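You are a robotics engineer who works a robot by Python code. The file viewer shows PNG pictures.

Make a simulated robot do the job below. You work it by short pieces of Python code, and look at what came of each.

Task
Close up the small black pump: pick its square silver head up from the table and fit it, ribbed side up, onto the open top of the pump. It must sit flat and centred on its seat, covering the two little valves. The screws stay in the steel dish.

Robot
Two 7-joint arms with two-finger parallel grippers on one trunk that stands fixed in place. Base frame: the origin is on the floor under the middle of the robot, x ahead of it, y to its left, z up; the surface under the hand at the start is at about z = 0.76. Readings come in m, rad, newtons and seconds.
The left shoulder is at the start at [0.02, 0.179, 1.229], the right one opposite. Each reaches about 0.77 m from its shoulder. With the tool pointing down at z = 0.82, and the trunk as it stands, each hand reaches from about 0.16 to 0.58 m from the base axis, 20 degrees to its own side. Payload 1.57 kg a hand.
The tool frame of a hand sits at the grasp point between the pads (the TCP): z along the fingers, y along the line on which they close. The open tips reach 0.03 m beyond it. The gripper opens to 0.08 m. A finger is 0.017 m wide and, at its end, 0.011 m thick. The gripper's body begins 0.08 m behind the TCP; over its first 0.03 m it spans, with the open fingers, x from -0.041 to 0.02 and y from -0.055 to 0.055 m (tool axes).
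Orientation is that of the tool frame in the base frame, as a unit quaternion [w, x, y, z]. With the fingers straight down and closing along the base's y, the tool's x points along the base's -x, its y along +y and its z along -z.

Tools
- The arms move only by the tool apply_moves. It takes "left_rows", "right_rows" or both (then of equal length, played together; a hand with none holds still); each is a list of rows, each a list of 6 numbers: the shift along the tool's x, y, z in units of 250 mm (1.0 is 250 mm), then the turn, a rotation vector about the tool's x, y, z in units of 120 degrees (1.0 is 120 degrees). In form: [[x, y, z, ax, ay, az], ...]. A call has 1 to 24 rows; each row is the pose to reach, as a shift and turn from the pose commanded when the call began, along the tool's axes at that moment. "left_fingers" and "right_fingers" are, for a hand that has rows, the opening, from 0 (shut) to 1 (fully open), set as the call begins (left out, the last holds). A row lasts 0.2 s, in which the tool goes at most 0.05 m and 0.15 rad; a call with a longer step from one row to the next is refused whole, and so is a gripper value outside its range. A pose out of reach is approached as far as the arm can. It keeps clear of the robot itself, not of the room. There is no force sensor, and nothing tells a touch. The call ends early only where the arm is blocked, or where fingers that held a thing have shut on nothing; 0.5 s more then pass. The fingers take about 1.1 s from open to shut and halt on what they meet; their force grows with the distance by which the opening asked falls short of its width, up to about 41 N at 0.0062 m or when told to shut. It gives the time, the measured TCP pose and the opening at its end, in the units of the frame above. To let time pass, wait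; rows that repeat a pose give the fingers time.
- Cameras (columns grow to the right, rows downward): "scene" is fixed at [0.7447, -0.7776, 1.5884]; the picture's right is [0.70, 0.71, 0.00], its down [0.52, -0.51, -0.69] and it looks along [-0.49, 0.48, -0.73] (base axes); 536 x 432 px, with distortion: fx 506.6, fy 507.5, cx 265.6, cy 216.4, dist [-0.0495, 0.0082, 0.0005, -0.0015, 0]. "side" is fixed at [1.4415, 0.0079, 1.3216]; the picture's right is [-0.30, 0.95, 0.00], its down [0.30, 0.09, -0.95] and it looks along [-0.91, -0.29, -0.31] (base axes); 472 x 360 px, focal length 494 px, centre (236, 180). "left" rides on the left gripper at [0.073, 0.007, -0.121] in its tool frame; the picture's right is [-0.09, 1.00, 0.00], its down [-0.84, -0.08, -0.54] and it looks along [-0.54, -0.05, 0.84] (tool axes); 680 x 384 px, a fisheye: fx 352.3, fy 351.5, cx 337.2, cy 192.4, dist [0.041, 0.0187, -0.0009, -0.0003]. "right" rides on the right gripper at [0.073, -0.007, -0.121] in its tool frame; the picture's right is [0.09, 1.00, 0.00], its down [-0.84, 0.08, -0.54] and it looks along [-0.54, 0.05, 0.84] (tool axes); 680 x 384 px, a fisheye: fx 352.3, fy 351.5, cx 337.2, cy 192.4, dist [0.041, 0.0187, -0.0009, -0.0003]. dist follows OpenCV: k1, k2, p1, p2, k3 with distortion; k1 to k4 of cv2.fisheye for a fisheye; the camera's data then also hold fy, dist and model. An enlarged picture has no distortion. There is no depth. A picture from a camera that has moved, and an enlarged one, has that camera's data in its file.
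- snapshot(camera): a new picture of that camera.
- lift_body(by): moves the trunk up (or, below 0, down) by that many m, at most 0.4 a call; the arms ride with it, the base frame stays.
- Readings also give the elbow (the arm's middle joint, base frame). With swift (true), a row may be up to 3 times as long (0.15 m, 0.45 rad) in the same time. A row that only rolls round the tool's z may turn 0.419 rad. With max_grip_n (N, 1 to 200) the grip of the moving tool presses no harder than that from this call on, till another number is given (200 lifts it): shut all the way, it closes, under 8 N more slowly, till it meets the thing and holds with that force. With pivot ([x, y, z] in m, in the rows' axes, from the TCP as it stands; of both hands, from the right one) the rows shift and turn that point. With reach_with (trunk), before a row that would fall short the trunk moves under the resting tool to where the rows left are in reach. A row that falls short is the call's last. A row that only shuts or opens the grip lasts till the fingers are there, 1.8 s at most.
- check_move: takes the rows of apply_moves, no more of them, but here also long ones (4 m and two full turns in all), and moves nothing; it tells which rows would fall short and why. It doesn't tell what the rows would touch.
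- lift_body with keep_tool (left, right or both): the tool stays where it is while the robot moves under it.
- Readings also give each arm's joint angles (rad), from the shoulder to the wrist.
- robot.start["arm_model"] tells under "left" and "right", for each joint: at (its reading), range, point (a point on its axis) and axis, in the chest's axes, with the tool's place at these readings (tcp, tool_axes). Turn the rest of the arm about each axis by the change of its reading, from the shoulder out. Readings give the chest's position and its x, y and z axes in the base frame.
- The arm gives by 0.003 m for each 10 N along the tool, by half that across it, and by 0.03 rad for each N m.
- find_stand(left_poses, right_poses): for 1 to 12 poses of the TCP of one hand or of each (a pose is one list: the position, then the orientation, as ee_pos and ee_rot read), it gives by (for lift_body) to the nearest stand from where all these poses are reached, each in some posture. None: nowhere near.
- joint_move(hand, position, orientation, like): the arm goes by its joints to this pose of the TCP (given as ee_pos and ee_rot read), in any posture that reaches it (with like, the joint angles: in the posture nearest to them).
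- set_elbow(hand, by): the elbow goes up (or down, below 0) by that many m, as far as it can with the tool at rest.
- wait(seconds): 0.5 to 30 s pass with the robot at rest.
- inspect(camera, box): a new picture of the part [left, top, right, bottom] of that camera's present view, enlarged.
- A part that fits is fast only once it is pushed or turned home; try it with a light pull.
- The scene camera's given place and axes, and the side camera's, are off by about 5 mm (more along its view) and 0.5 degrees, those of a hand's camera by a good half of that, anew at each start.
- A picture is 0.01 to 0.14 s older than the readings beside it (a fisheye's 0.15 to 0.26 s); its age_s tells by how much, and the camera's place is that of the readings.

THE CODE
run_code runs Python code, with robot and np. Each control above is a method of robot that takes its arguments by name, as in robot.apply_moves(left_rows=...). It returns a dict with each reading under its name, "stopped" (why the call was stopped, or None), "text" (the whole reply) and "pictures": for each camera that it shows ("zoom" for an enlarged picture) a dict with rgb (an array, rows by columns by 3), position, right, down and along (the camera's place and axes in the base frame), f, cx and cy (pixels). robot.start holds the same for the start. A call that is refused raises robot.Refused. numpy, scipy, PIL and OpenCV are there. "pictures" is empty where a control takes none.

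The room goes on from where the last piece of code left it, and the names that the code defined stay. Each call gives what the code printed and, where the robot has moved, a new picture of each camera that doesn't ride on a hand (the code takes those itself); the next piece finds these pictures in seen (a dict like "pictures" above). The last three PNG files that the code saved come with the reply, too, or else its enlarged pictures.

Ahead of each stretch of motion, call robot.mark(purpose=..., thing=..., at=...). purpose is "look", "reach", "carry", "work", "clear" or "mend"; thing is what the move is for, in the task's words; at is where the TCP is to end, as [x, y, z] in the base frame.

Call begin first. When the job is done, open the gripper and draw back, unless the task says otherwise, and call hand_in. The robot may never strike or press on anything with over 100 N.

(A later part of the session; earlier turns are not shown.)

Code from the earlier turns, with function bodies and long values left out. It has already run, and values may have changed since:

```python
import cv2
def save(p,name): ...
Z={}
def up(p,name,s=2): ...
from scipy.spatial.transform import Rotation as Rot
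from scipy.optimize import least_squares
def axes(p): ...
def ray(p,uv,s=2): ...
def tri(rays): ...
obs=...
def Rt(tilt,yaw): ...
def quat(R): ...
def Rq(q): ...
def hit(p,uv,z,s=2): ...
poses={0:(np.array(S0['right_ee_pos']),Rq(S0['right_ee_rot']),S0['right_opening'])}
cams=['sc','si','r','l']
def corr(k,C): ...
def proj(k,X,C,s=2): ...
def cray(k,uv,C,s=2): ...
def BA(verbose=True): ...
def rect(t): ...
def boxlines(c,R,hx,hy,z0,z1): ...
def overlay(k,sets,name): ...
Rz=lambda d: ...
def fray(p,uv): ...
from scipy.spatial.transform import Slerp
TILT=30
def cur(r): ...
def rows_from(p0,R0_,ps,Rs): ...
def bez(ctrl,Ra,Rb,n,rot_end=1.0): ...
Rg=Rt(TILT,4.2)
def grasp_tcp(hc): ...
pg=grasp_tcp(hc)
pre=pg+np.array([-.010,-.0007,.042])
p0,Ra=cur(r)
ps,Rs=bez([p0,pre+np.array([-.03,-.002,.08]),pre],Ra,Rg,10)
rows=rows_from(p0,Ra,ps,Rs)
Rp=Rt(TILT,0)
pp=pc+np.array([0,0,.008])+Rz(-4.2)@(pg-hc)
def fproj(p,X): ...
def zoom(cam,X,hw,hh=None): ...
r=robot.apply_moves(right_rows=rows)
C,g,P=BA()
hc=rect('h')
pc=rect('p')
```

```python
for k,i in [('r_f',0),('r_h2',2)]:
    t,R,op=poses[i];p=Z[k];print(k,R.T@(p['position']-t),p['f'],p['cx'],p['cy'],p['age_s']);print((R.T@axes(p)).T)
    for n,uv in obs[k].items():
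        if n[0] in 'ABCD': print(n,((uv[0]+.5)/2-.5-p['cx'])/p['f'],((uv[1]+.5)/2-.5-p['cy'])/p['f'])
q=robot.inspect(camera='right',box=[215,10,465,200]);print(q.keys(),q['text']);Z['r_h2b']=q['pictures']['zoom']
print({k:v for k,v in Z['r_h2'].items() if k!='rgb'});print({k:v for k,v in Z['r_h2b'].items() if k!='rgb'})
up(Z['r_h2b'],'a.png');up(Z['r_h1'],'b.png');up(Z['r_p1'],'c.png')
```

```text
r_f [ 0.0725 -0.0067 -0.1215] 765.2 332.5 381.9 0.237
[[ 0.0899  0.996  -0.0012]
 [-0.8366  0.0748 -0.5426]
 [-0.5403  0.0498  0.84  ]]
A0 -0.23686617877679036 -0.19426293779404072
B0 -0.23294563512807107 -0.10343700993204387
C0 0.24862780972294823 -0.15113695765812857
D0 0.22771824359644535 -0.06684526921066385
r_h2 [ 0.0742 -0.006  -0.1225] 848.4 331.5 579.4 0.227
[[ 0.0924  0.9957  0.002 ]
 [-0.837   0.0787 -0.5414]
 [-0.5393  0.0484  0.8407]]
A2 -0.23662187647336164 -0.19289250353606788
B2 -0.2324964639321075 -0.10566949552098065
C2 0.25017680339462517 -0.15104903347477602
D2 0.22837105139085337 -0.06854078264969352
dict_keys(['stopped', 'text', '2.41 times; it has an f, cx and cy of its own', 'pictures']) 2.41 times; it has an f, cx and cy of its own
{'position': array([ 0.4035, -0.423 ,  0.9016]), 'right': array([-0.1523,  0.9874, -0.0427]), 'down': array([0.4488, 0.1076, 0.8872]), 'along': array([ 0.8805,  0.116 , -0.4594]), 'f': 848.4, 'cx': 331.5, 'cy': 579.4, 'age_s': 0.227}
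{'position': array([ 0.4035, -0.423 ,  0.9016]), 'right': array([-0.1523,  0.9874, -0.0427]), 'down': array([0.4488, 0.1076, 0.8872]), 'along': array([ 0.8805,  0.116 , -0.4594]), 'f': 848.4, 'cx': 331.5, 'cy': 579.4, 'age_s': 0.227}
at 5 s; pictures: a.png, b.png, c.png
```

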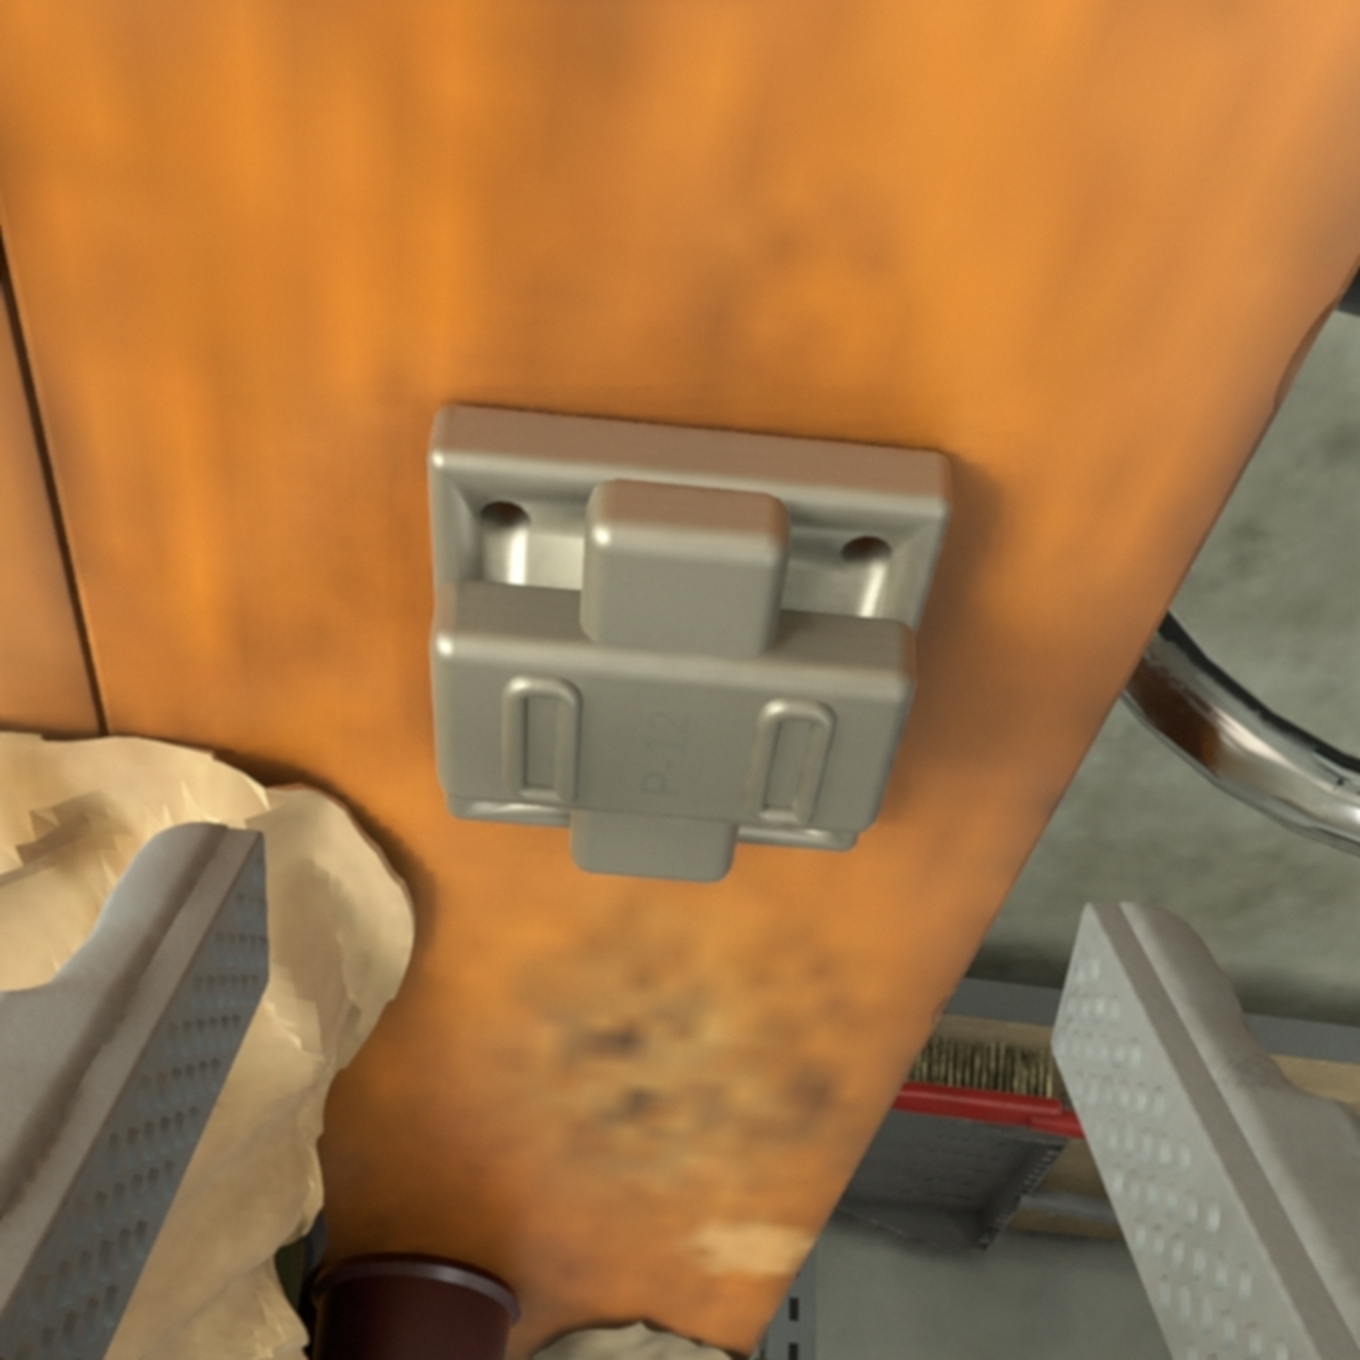

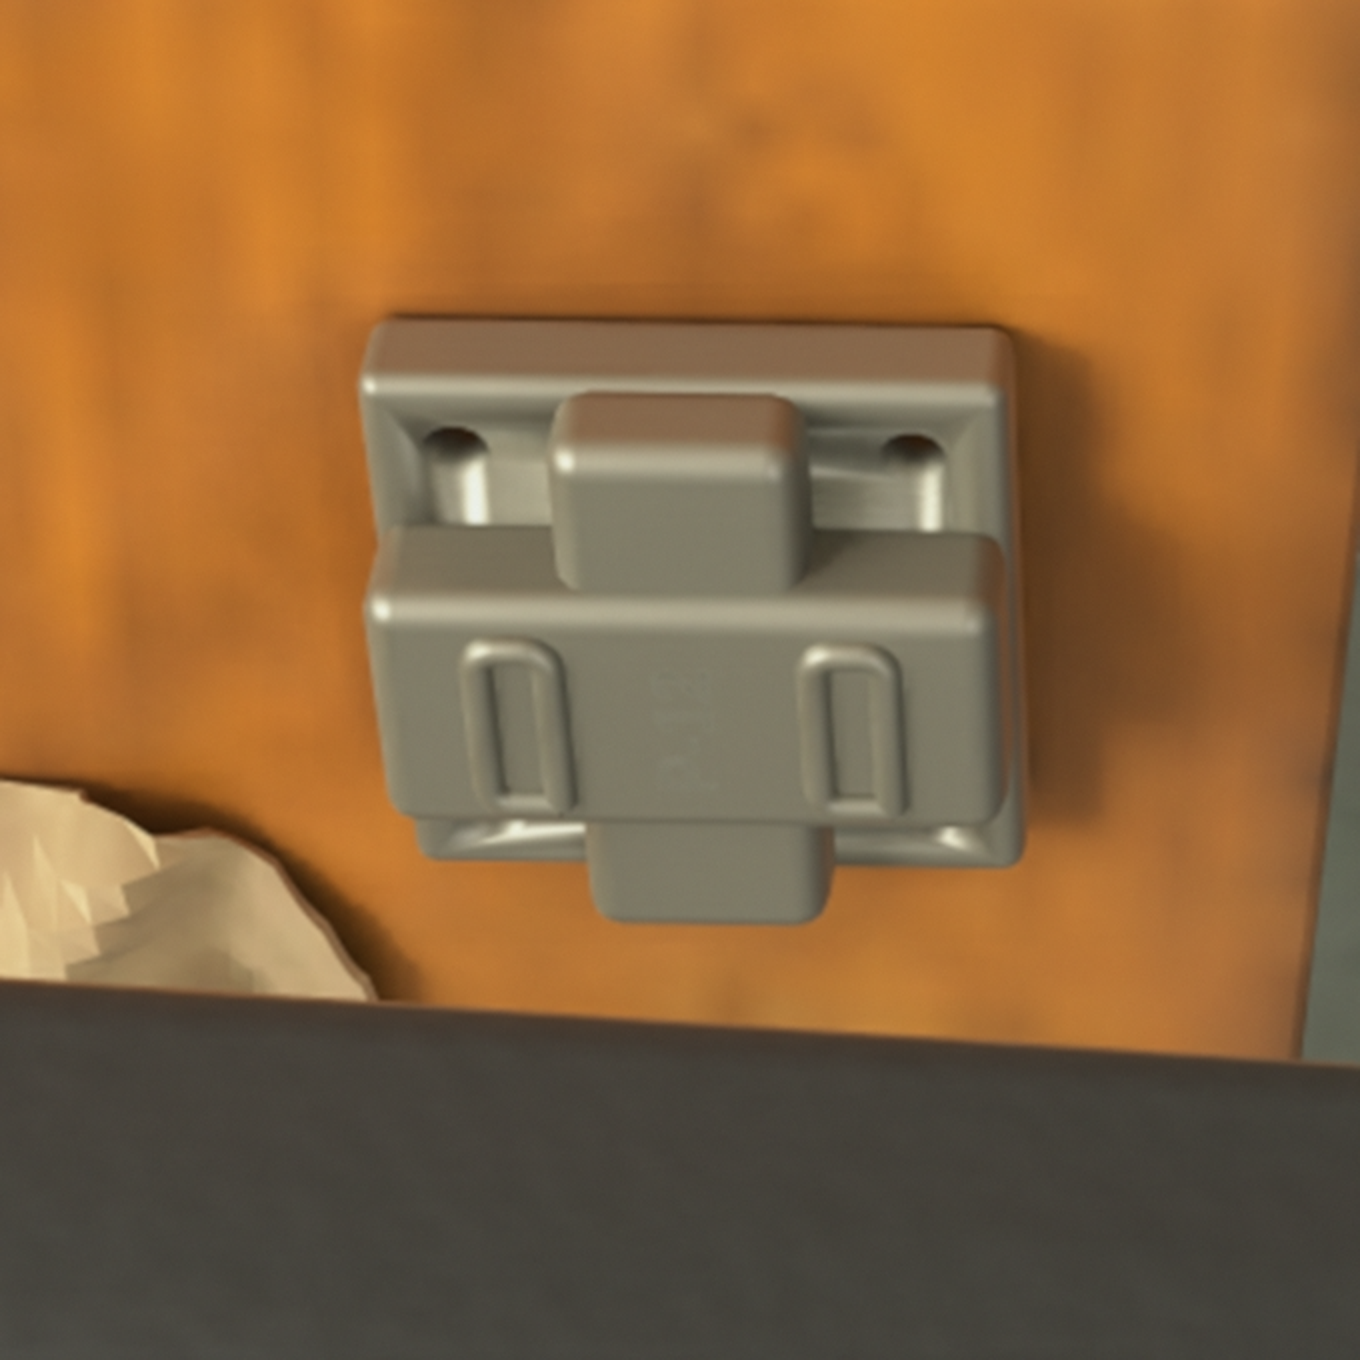

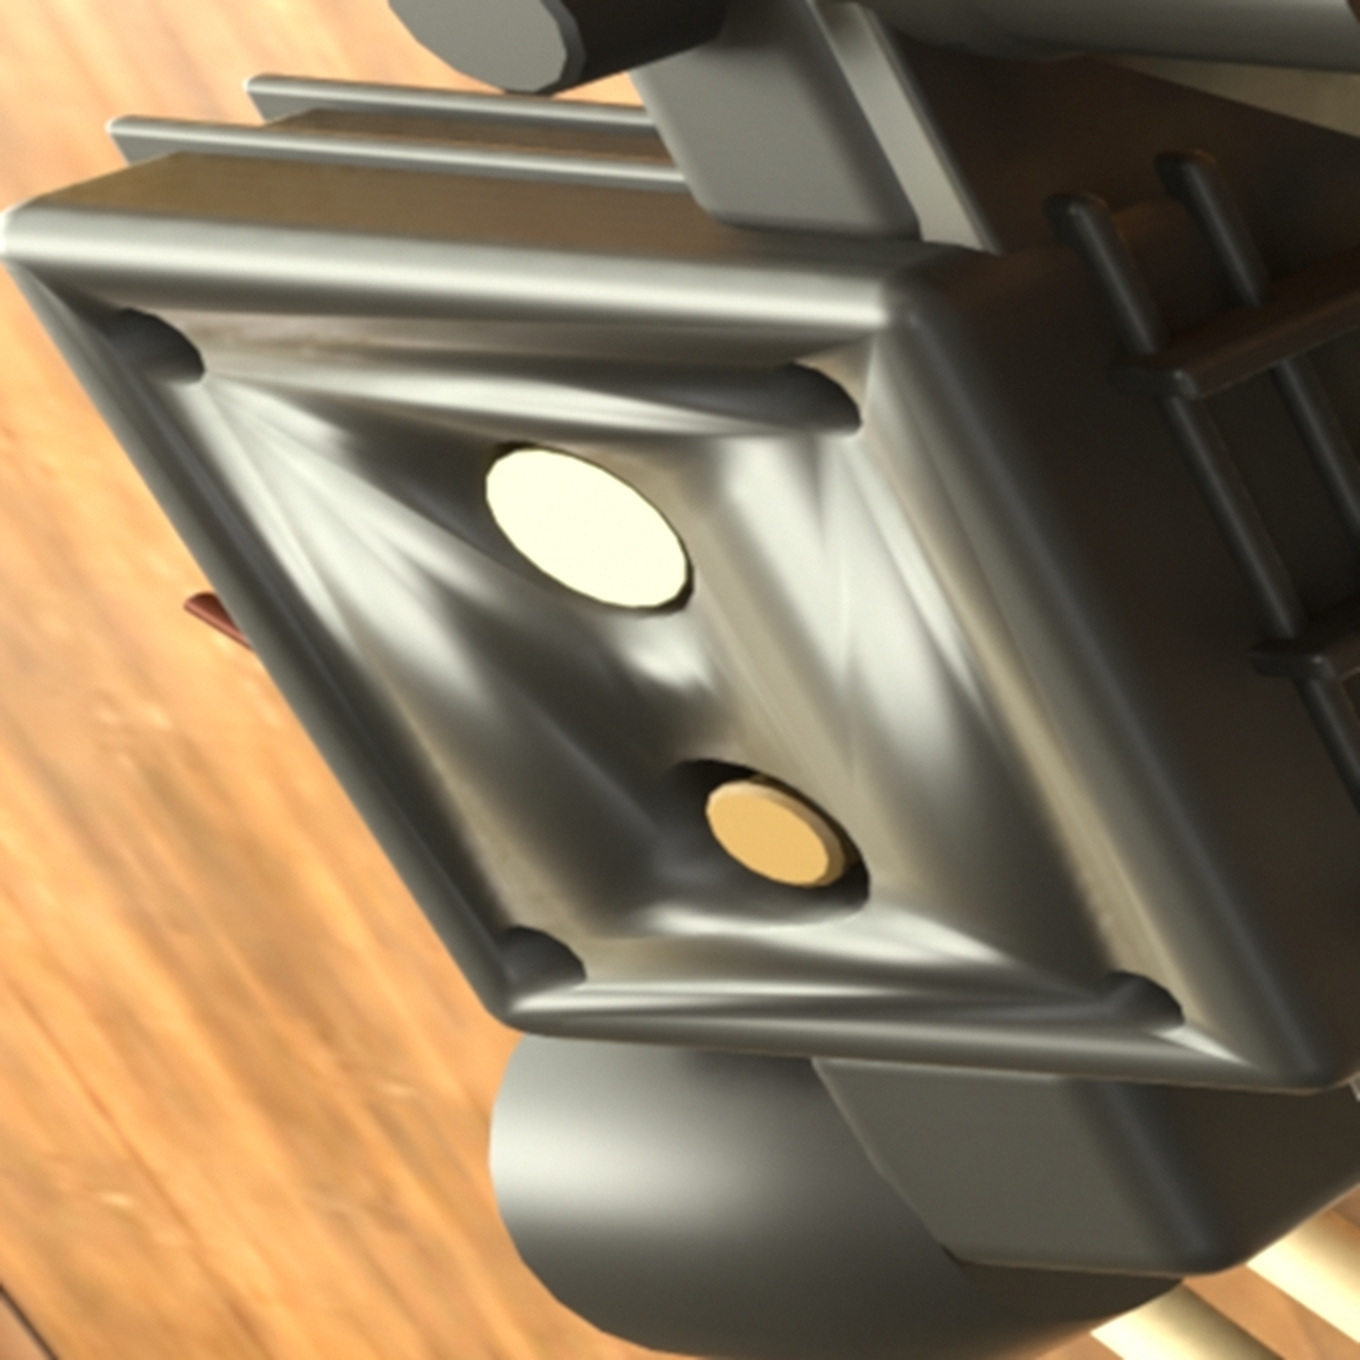

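```python
obs['si_h2'].pop('C2');obs['si_h2']['D2']=(715,291)
poses[1]=(p0,Ra,.0798)
obs['r_h1']=dict(h0=(457,446),h1=(913,453));obs['r_p1']=dict(v0=(587,527),v1=(768,837))
pid={'r_f':0,'r_h':0,'r_p':0,'r_h1':1,'r_p1':1,'r_h2':2}
m_t=np.array([.073,-.007,-.121]);m_R=axes(dict(right=[.0905,.9959,0],down=[-.8368,.076,-.542],along=[-.54,.049,.84]))
def T6(t,R,c): return t+R@c[:3],R@Rot.from_rotvec(c[3:]).as_matrix()
def toolpose(i,C): return T6(poses[i][0],poses[i][1],C['t%d'%i])
AX={}
def corr(k,C):
    p=Z[k];c=C[k.split('_')[0]]
    if k in pid:
        t,R=toolpose(pid[k],C);return T6(t+R@m_t,R@m_R,c)
    if k not in AX: AX[k]=axes(p)
    return T6(np.array(p['position']),AX[k],c)
def BA(verbose=True):
    names=sorted({n for o in obs.values() for n in o if n[0] not in 'ABCD'})
    cs=cams+['t%d'%i for i in poses];m=6*len(cs)
    X0=[P[n] if n in P else tri([ray(Z[k],o[n]) for k,o in obs.items() if n in o])[0] for n in names]
    def unpack(x): return {c:x[6*i:6*i+6] for i,c in enumerate(cs)},x[m:m+3],dict(zip(names,x[m+3:].reshape(-1,3)))
    def res(x,show=False):
        C,g,Pn=unpack(x);r=[]
        for c in cs:
            if c[0]=='t': r+=list(C[c]/np.array([.001]*3+[.003]*3))
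            else: r+=list(C[c]/((1 if c in('sc','si') else .55)*np.array([.004,.004,.007,.006,.006,.006])))
        r+=list(g/np.array([.0005,.0006,.0006]))
        for k,o in obs.items():
            Xs=[]
            for n in o:
                if n[0] in 'ABCD':
                    i=int(n[1:]);t,R=toolpose(i,C);op=poses[i][2]
                    Xs.append(t+R@np.array([(1 if n[0] in 'AC' else -1)*(.0085+g[0]),(1 if n[0] in 'CD' else -1)*(op/2+g[1]),.03+g[2]]))
                else: Xs.append(Pn[n])
            e=proj(k,np.array(Xs),C)-np.array(list(o.values()))
            r+=list(e.ravel()/2.)
            if show: print(k,'max',np.abs(e).max().round(1),end='; ')
        return np.array(r)
    sol=least_squares(res,np.r_[np.zeros(m+3),np.ravel(X0)],x_scale=.001)
    C,g,Pn=unpack(sol.x)
    if verbose:
        res(sol.x,True);print('\ncost',sol.cost,'g',g)
        for c in cs:print(c,C[c])
    return C,g,Pn
C,g,P=BA();hc=rect('h');pc=rect('p')
t2,R2=toolpose(2,C);print('true tool',t2,Rot.from_matrix(R2@Rg.T).as_rotvec(),'grasp',grasp_tcp(hc),'delta',grasp_tcp(hc)-t2)
```

```text
r_h max 1.3; l_h max 1.7; sc_h max 1.3; si_h max 1.9; r_p max 1.3; sc_p max 0.9; si_p max 2.8; r_f max 3.2; sc_f max 1.3; si_f max 2.7; r_h2 max 2.2; sc_h2 max 2.5; si_h2 max 3.0; r_h1 max 0.5; r_p1 max 0.7; 
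cost 29.114664009513156 g [-0.0004  0.001   0.0002]
sc [ 0.0062  0.0026  0.0082 -0.0045 -0.0011 -0.0042]
si [-0.004   0.0002 -0.0043 -0.0037 -0.001  -0.0023]
r [ 0.0001  0.0019 -0.0054  0.0012 -0.0026 -0.0013]
l [-0.0018  0.0004 -0.0036 -0.0014 -0.0033  0.0005]
t0 [-0.0004 -0.0002  0.0001  0.0004 -0.0002 -0.0004]
t2 [-0.0002  0.0005 -0.0004  0.0007 -0.0016  0.0007]
t1 [ 0.0006 -0.      0.0004  0.0003  0.0024 -0.0005]
h [ 0.5487 -0.4064  0.7673] ex [0.0432 0.0032 0.0005] ey [-0.0027  0.0381  0.    ] yaw 4.2343521871764525 4.0912022412791185
p [ 0.3674 -0.657   0.8475] ex [ 0.0431 -0.0001  0.0002] ey [-0.0001  0.0381 -0.0001] yaw -0.1105457276961261 0.14868754542229803
true tool [ 0.528  -0.4069  0.8329] [ 0.0049  0.0002 -0.0004] grasp [ 0.5387 -0.4072  0.7915] delta [ 0.0107 -0.0003 -0.0414]
at 5 s; pictures: none, as the robot has not moved
```

```python
pg=grasp_tcp(hc)+[0,0,.0004]
robot.mark(purpose='reach',thing='square silver pump head',at=pg.tolist())
ps,Rs=bez([t2,pg+[0,0,.015],pg],R2,Rg,5)
r=robot.apply_moves(right_rows=rows_from(t2,R2,ps,Rs));print(r['stopped'],cur(r)[0]-pg,Rot.from_matrix(cur(r)[1]@Rg.T).as_rotvec())
if r['stopped'] is None and np.linalg.norm(cur(r)[0]-pg)<.003:
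    r=robot.apply_moves(right_rows=[[0]*6],right_fingers=0,max_grip_n=25);print(r['text'])
poses[3]=(*cur(r),r['right_opening'])
Z['r_h3']=robot.inspect(camera='right',box=[245,70,435,230])['pictures']['zoom'];pid['r_h3']=3
Z['sc_h3']=zoom('scene',hc+[0,0,.01],42,34)
Z['si_h3']=zoom('side',hc+[0,0,.01],30,23)
up(Z['r_h3'],'a.png');up(Z['sc_h3'],'b.png');up(Z['si_h3'],'c.png')
```

```text
None [-0.002  -0.0008 -0.0009] [-0.0026 -0.0029 -0.0015]
time: 7.6
left_ee_pos: [0.3975, -0.051, 1.0092]
left_ee_rot: [0.001, 0.0, 1.0, -0.001]
left_opening: 0.0801
left_joint angles: [1.682, 0.096, -1.19, 1.386, 1.614, -1.976, 1.319]
left_elbow: [0.3082, 0.1813, 1.1121]
right_ee_pos: [0.5377, -0.4074, 0.7928]
right_ee_rot: [0.26, -0.036, 0.965, 0.008]
right_opening: 0.0531
right_joint angles: [-1.159, 2.248, 0.436, 1.278, 2.197, -0.407, -0.075]
right_elbow: [0.2062, -0.4002, 1.1219]
right joints allow a turn about the tool's z of: [3.491, -2.967]
trunk travel left (down, up): [-0.122, 0.448]
chest position: [-0.0014, 0.0004, 1.0693]
chest axes: [[1.0, 0.0, 0.0], [0.0, 1.0, 0.0], [0.0, 0.0, 1.0]]
at 8 s; pictures: scene, side, a.png, b.png, c.png
```

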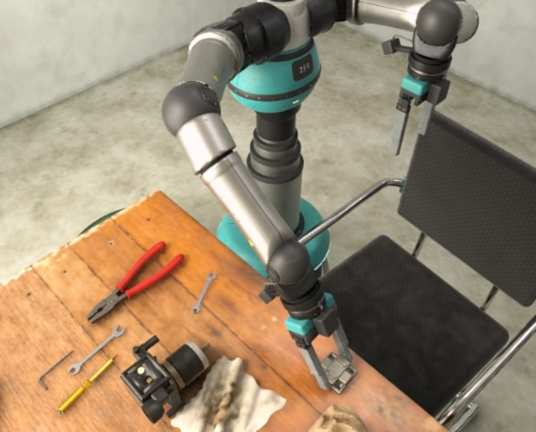

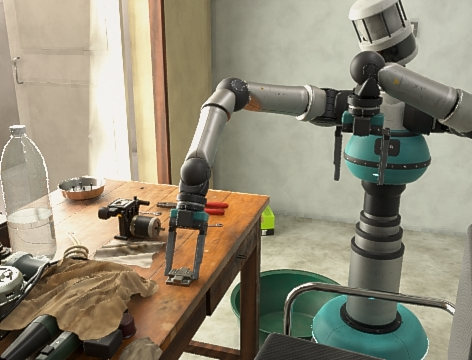

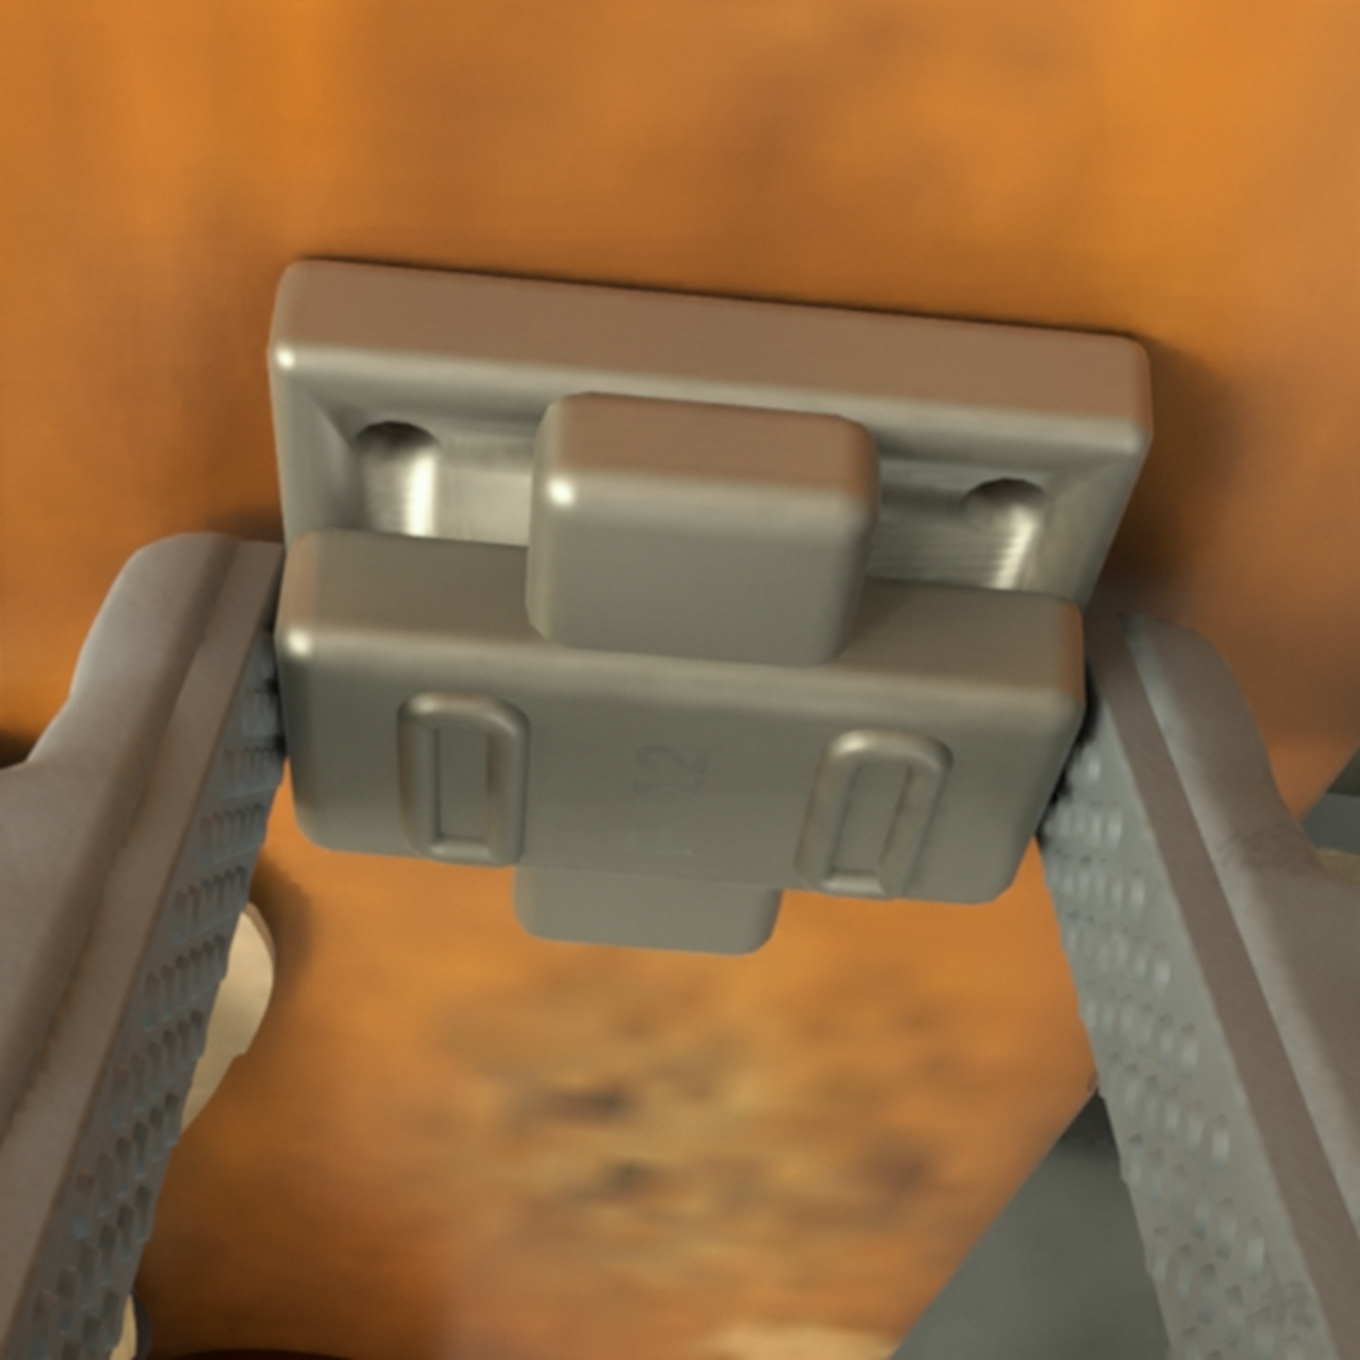

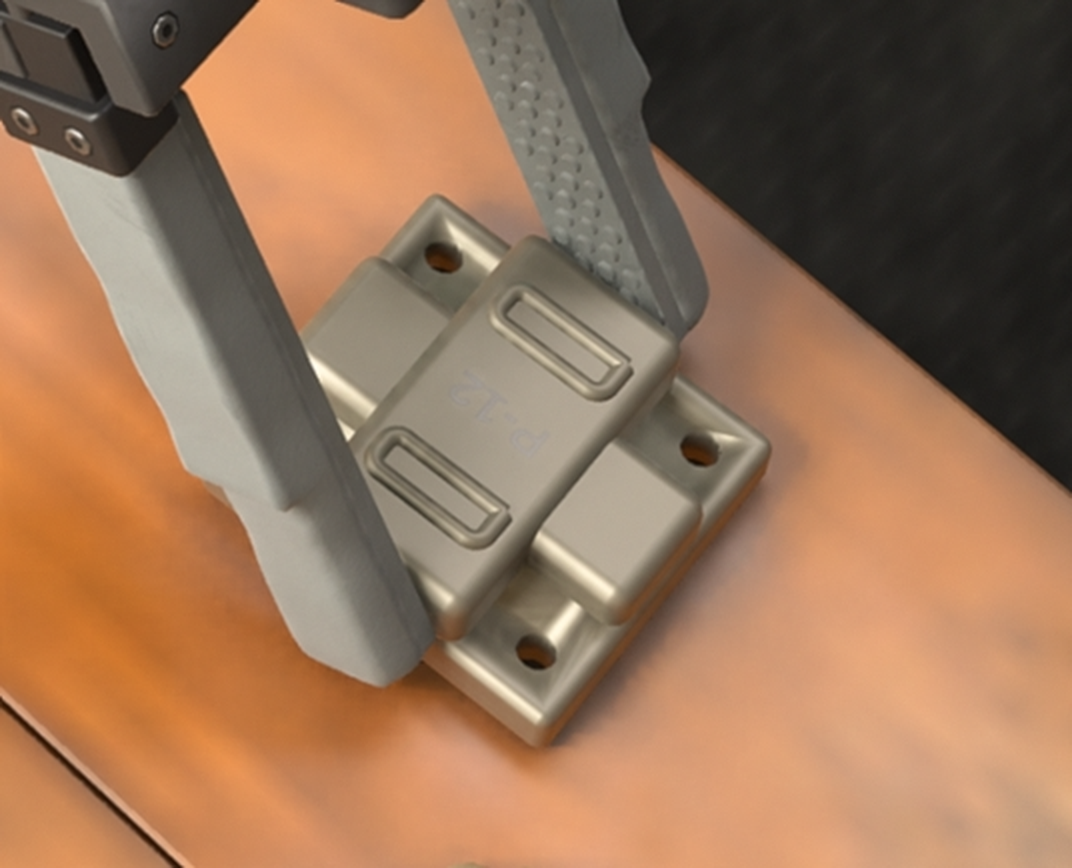

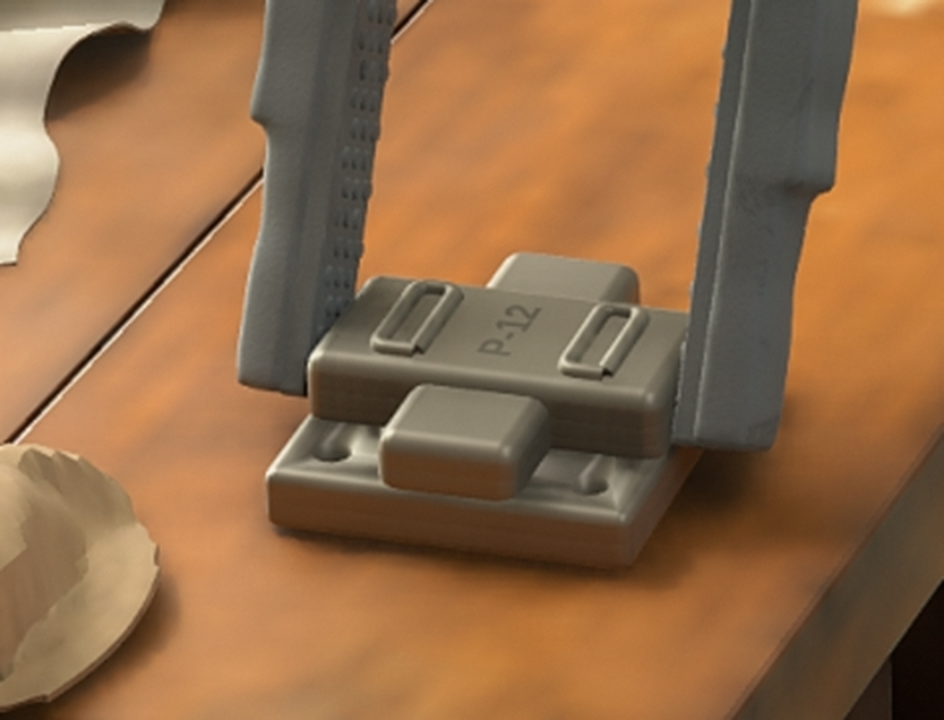

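```python
t3=pg+np.array([-.001,-.0003,.0002])
pp=pc+np.array([0,0,.008])+Rz(-4.2)@(t3-hc);hov=pp+[0,0,.015];print(pp)
ps,Rs=bez([t3,t3+[0,0,.15],hov+[.025,.035,.06],hov],Rg,Rp,16)
for p in ps: print(p-pp)
rows=rows_from(t3,Rg,ps,Rs)
ck=robot.check_move(right_rows=rows+rows_from(t3,Rg,[pp],[Rp]))['text'];print(ck)
ok=all((p-pp)[2]>.0149 for p in ps if np.linalg.norm((p-pp)[:2])<.2)
if ok and 'every row' in ck:
    robot.mark(purpose='carry',thing='square silver pump head',at=pp.tolist())
    r=robot.apply_moves(right_rows=rows);print(r['text']);print(cur(r)[0]-hov,Rot.from_matrix(cur(r)[1]@Rp.T).as_rotvec())
    poses[4]=(*cur(r),r['right_opening'])
    Z['r_h4']=robot.inspect(camera='right',box=[245,40,435,200])['pictures']['zoom'];pid['r_h4']=4
    Z['sc_h4']=zoom('scene',pc+[0,0,.015],42,34)
    Z['si_h4']=zoom('side',pc+[0,0,.015],30,23)
    up(Z['r_h4'],'a.png');up(Z['sc_h4'],'b.png');up(Z['si_h4'],'c.png')
```

```text
[ 0.3563 -0.6572  0.8803]
[ 0.1813  0.2497 -0.0845]
[ 0.1808  0.249  -0.0735]
[ 0.1787  0.2461 -0.056 ]
[ 0.1732  0.2386 -0.034 ]
[ 0.163   0.2245 -0.0106]
[0.1478 0.2037 0.0106]
[0.129  0.1778 0.0273]
[0.108  0.1489 0.0391]
[0.0862 0.1189 0.046 ]
[0.065  0.0897 0.0484]
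[0.0454 0.0627 0.0468]
[0.0285 0.0394 0.0417]
[0.0151 0.021  0.0341]
[0.0061 0.0085 0.0253]
[0.0013 0.0019 0.0179]
[0.    0.    0.015]
every row is in reach
time: 9.7
left_ee_pos: [0.3974, -0.051, 1.0092]
left_ee_rot: [0.001, 0.0, 1.0, -0.001]
left_opening: 0.0801
left_joint angles: [1.684, 0.096, -1.189, 1.384, 1.614, -1.976, 1.319]
left_elbow: [0.3082, 0.1813, 1.1121]
right_ee_pos: [0.4756, -0.4912, 0.9128]
right_ee_rot: [0.256, -0.022, 0.966, 0.002]
right_opening: 0.0239
right_joint angles: [-0.604, 1.995, 0.257, 1.344, 2.11, -0.782, -0.204]
right_elbow: [0.1135, -0.442, 1.1582]
right joints allow a turn about the tool's z of: [3.491, -2.793]
trunk travel left (down, up): [-0.122, 0.448]
chest position: [-0.0006, 0.0011, 1.0681]
chest axes: [[1.0, -0.0001, 0.0001], [0.0001, 1.0, 0.0], [-0.0001, 0.0, 1.0]]
stopped in row 8 (right hand): the held thing left the tool; the commanded pose is now the measured one
[0.1193 0.166  0.0175] [-0.0075  0.0055  0.0436]
at 10 s; pictures: scene, side, a.png, b.png, c.png
```

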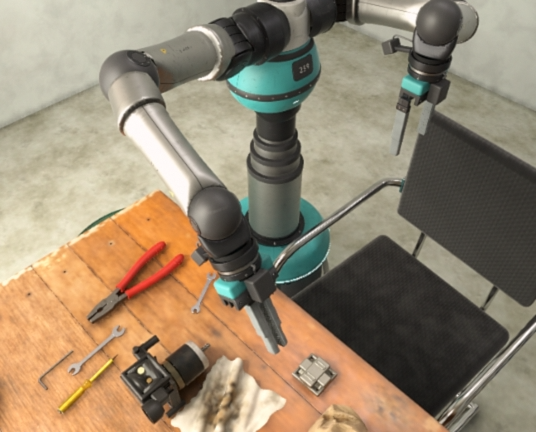

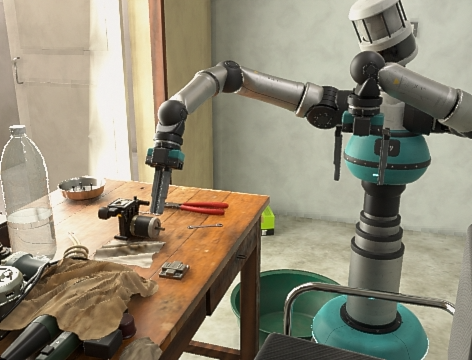

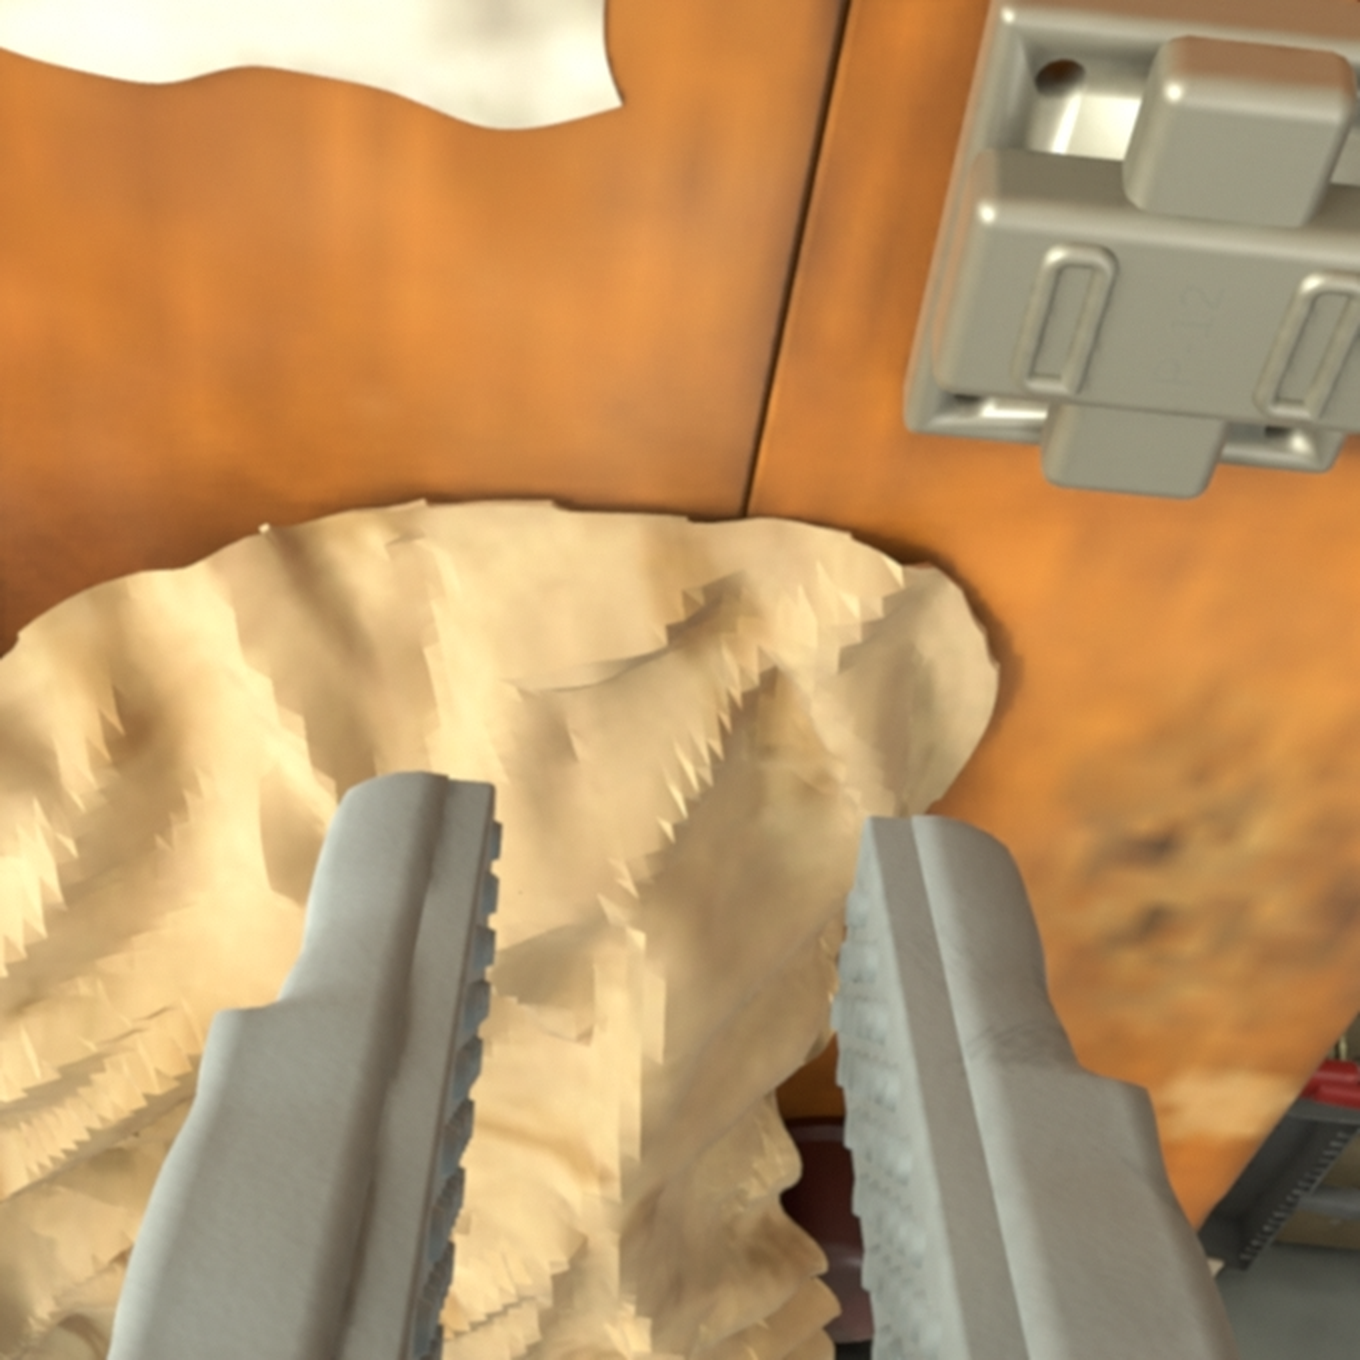

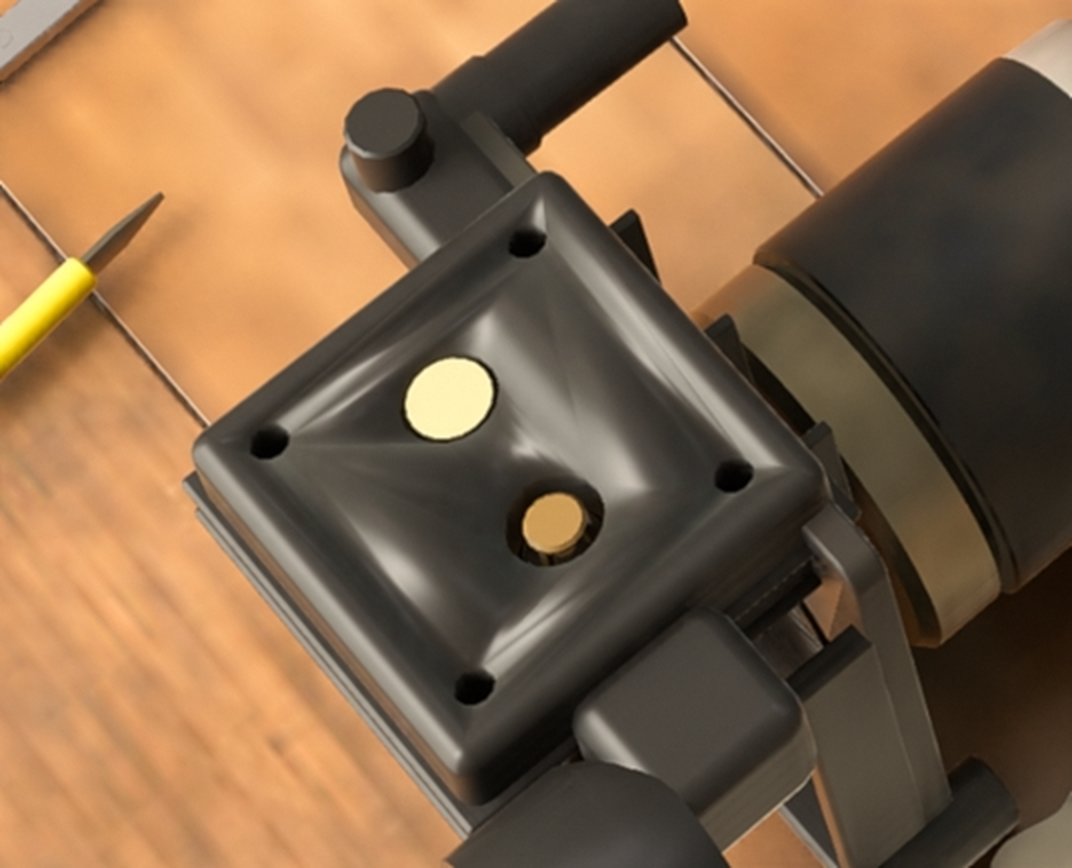

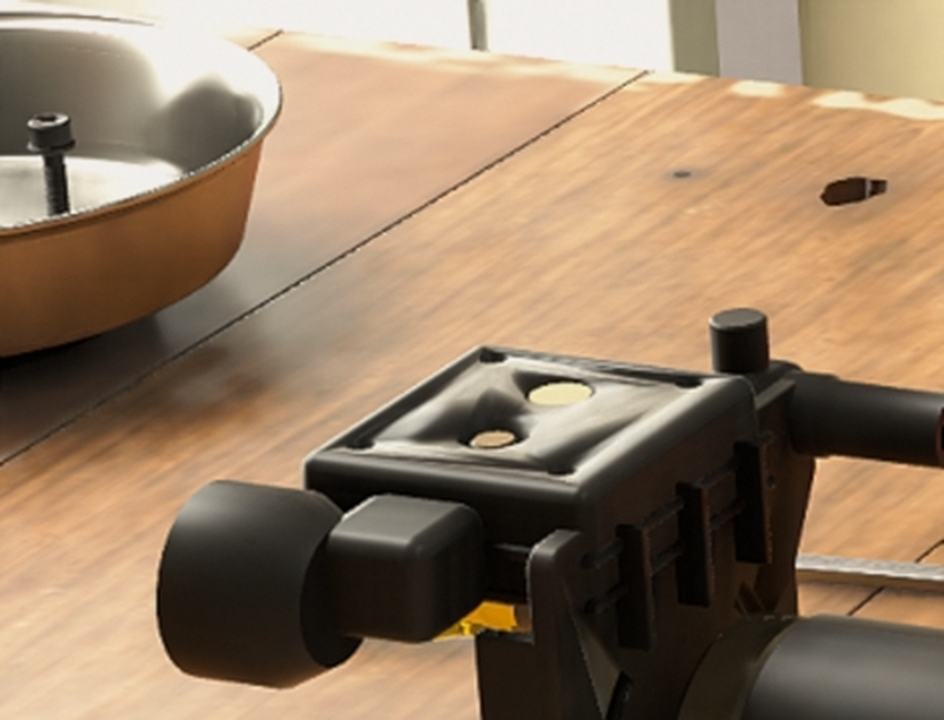

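```python
g0=hc+[-.02,-.028,0]
Z['r_g']=zoom('right',g0,62);pid['r_g']=4
Z['sc_g']=zoom('scene',g0,36,30)
Z['si_g']=zoom('side',g0,26,20)
up(Z['r_g'],'a.png');up(Z['sc_g'],'b.png');up(Z['si_g'],'c.png')
t4,R4=cur(r)
for t in [18,20,22,24,26]:
    R=Rt(t,0);q=pc+[.005,0,.005]-.03*R[:,2]
    print(t,robot.check_move(right_rows=rows_from(t4,R4,[q+[0,0,.03],q],[R,R]))['text'])
```

```text
18 every row is in reach
20 every row is in reach
22 every row is in reach
24 every row is in reach
26 every row is in reach
at 10 s; pictures: scene, side, a.png, b.png, c.png
```

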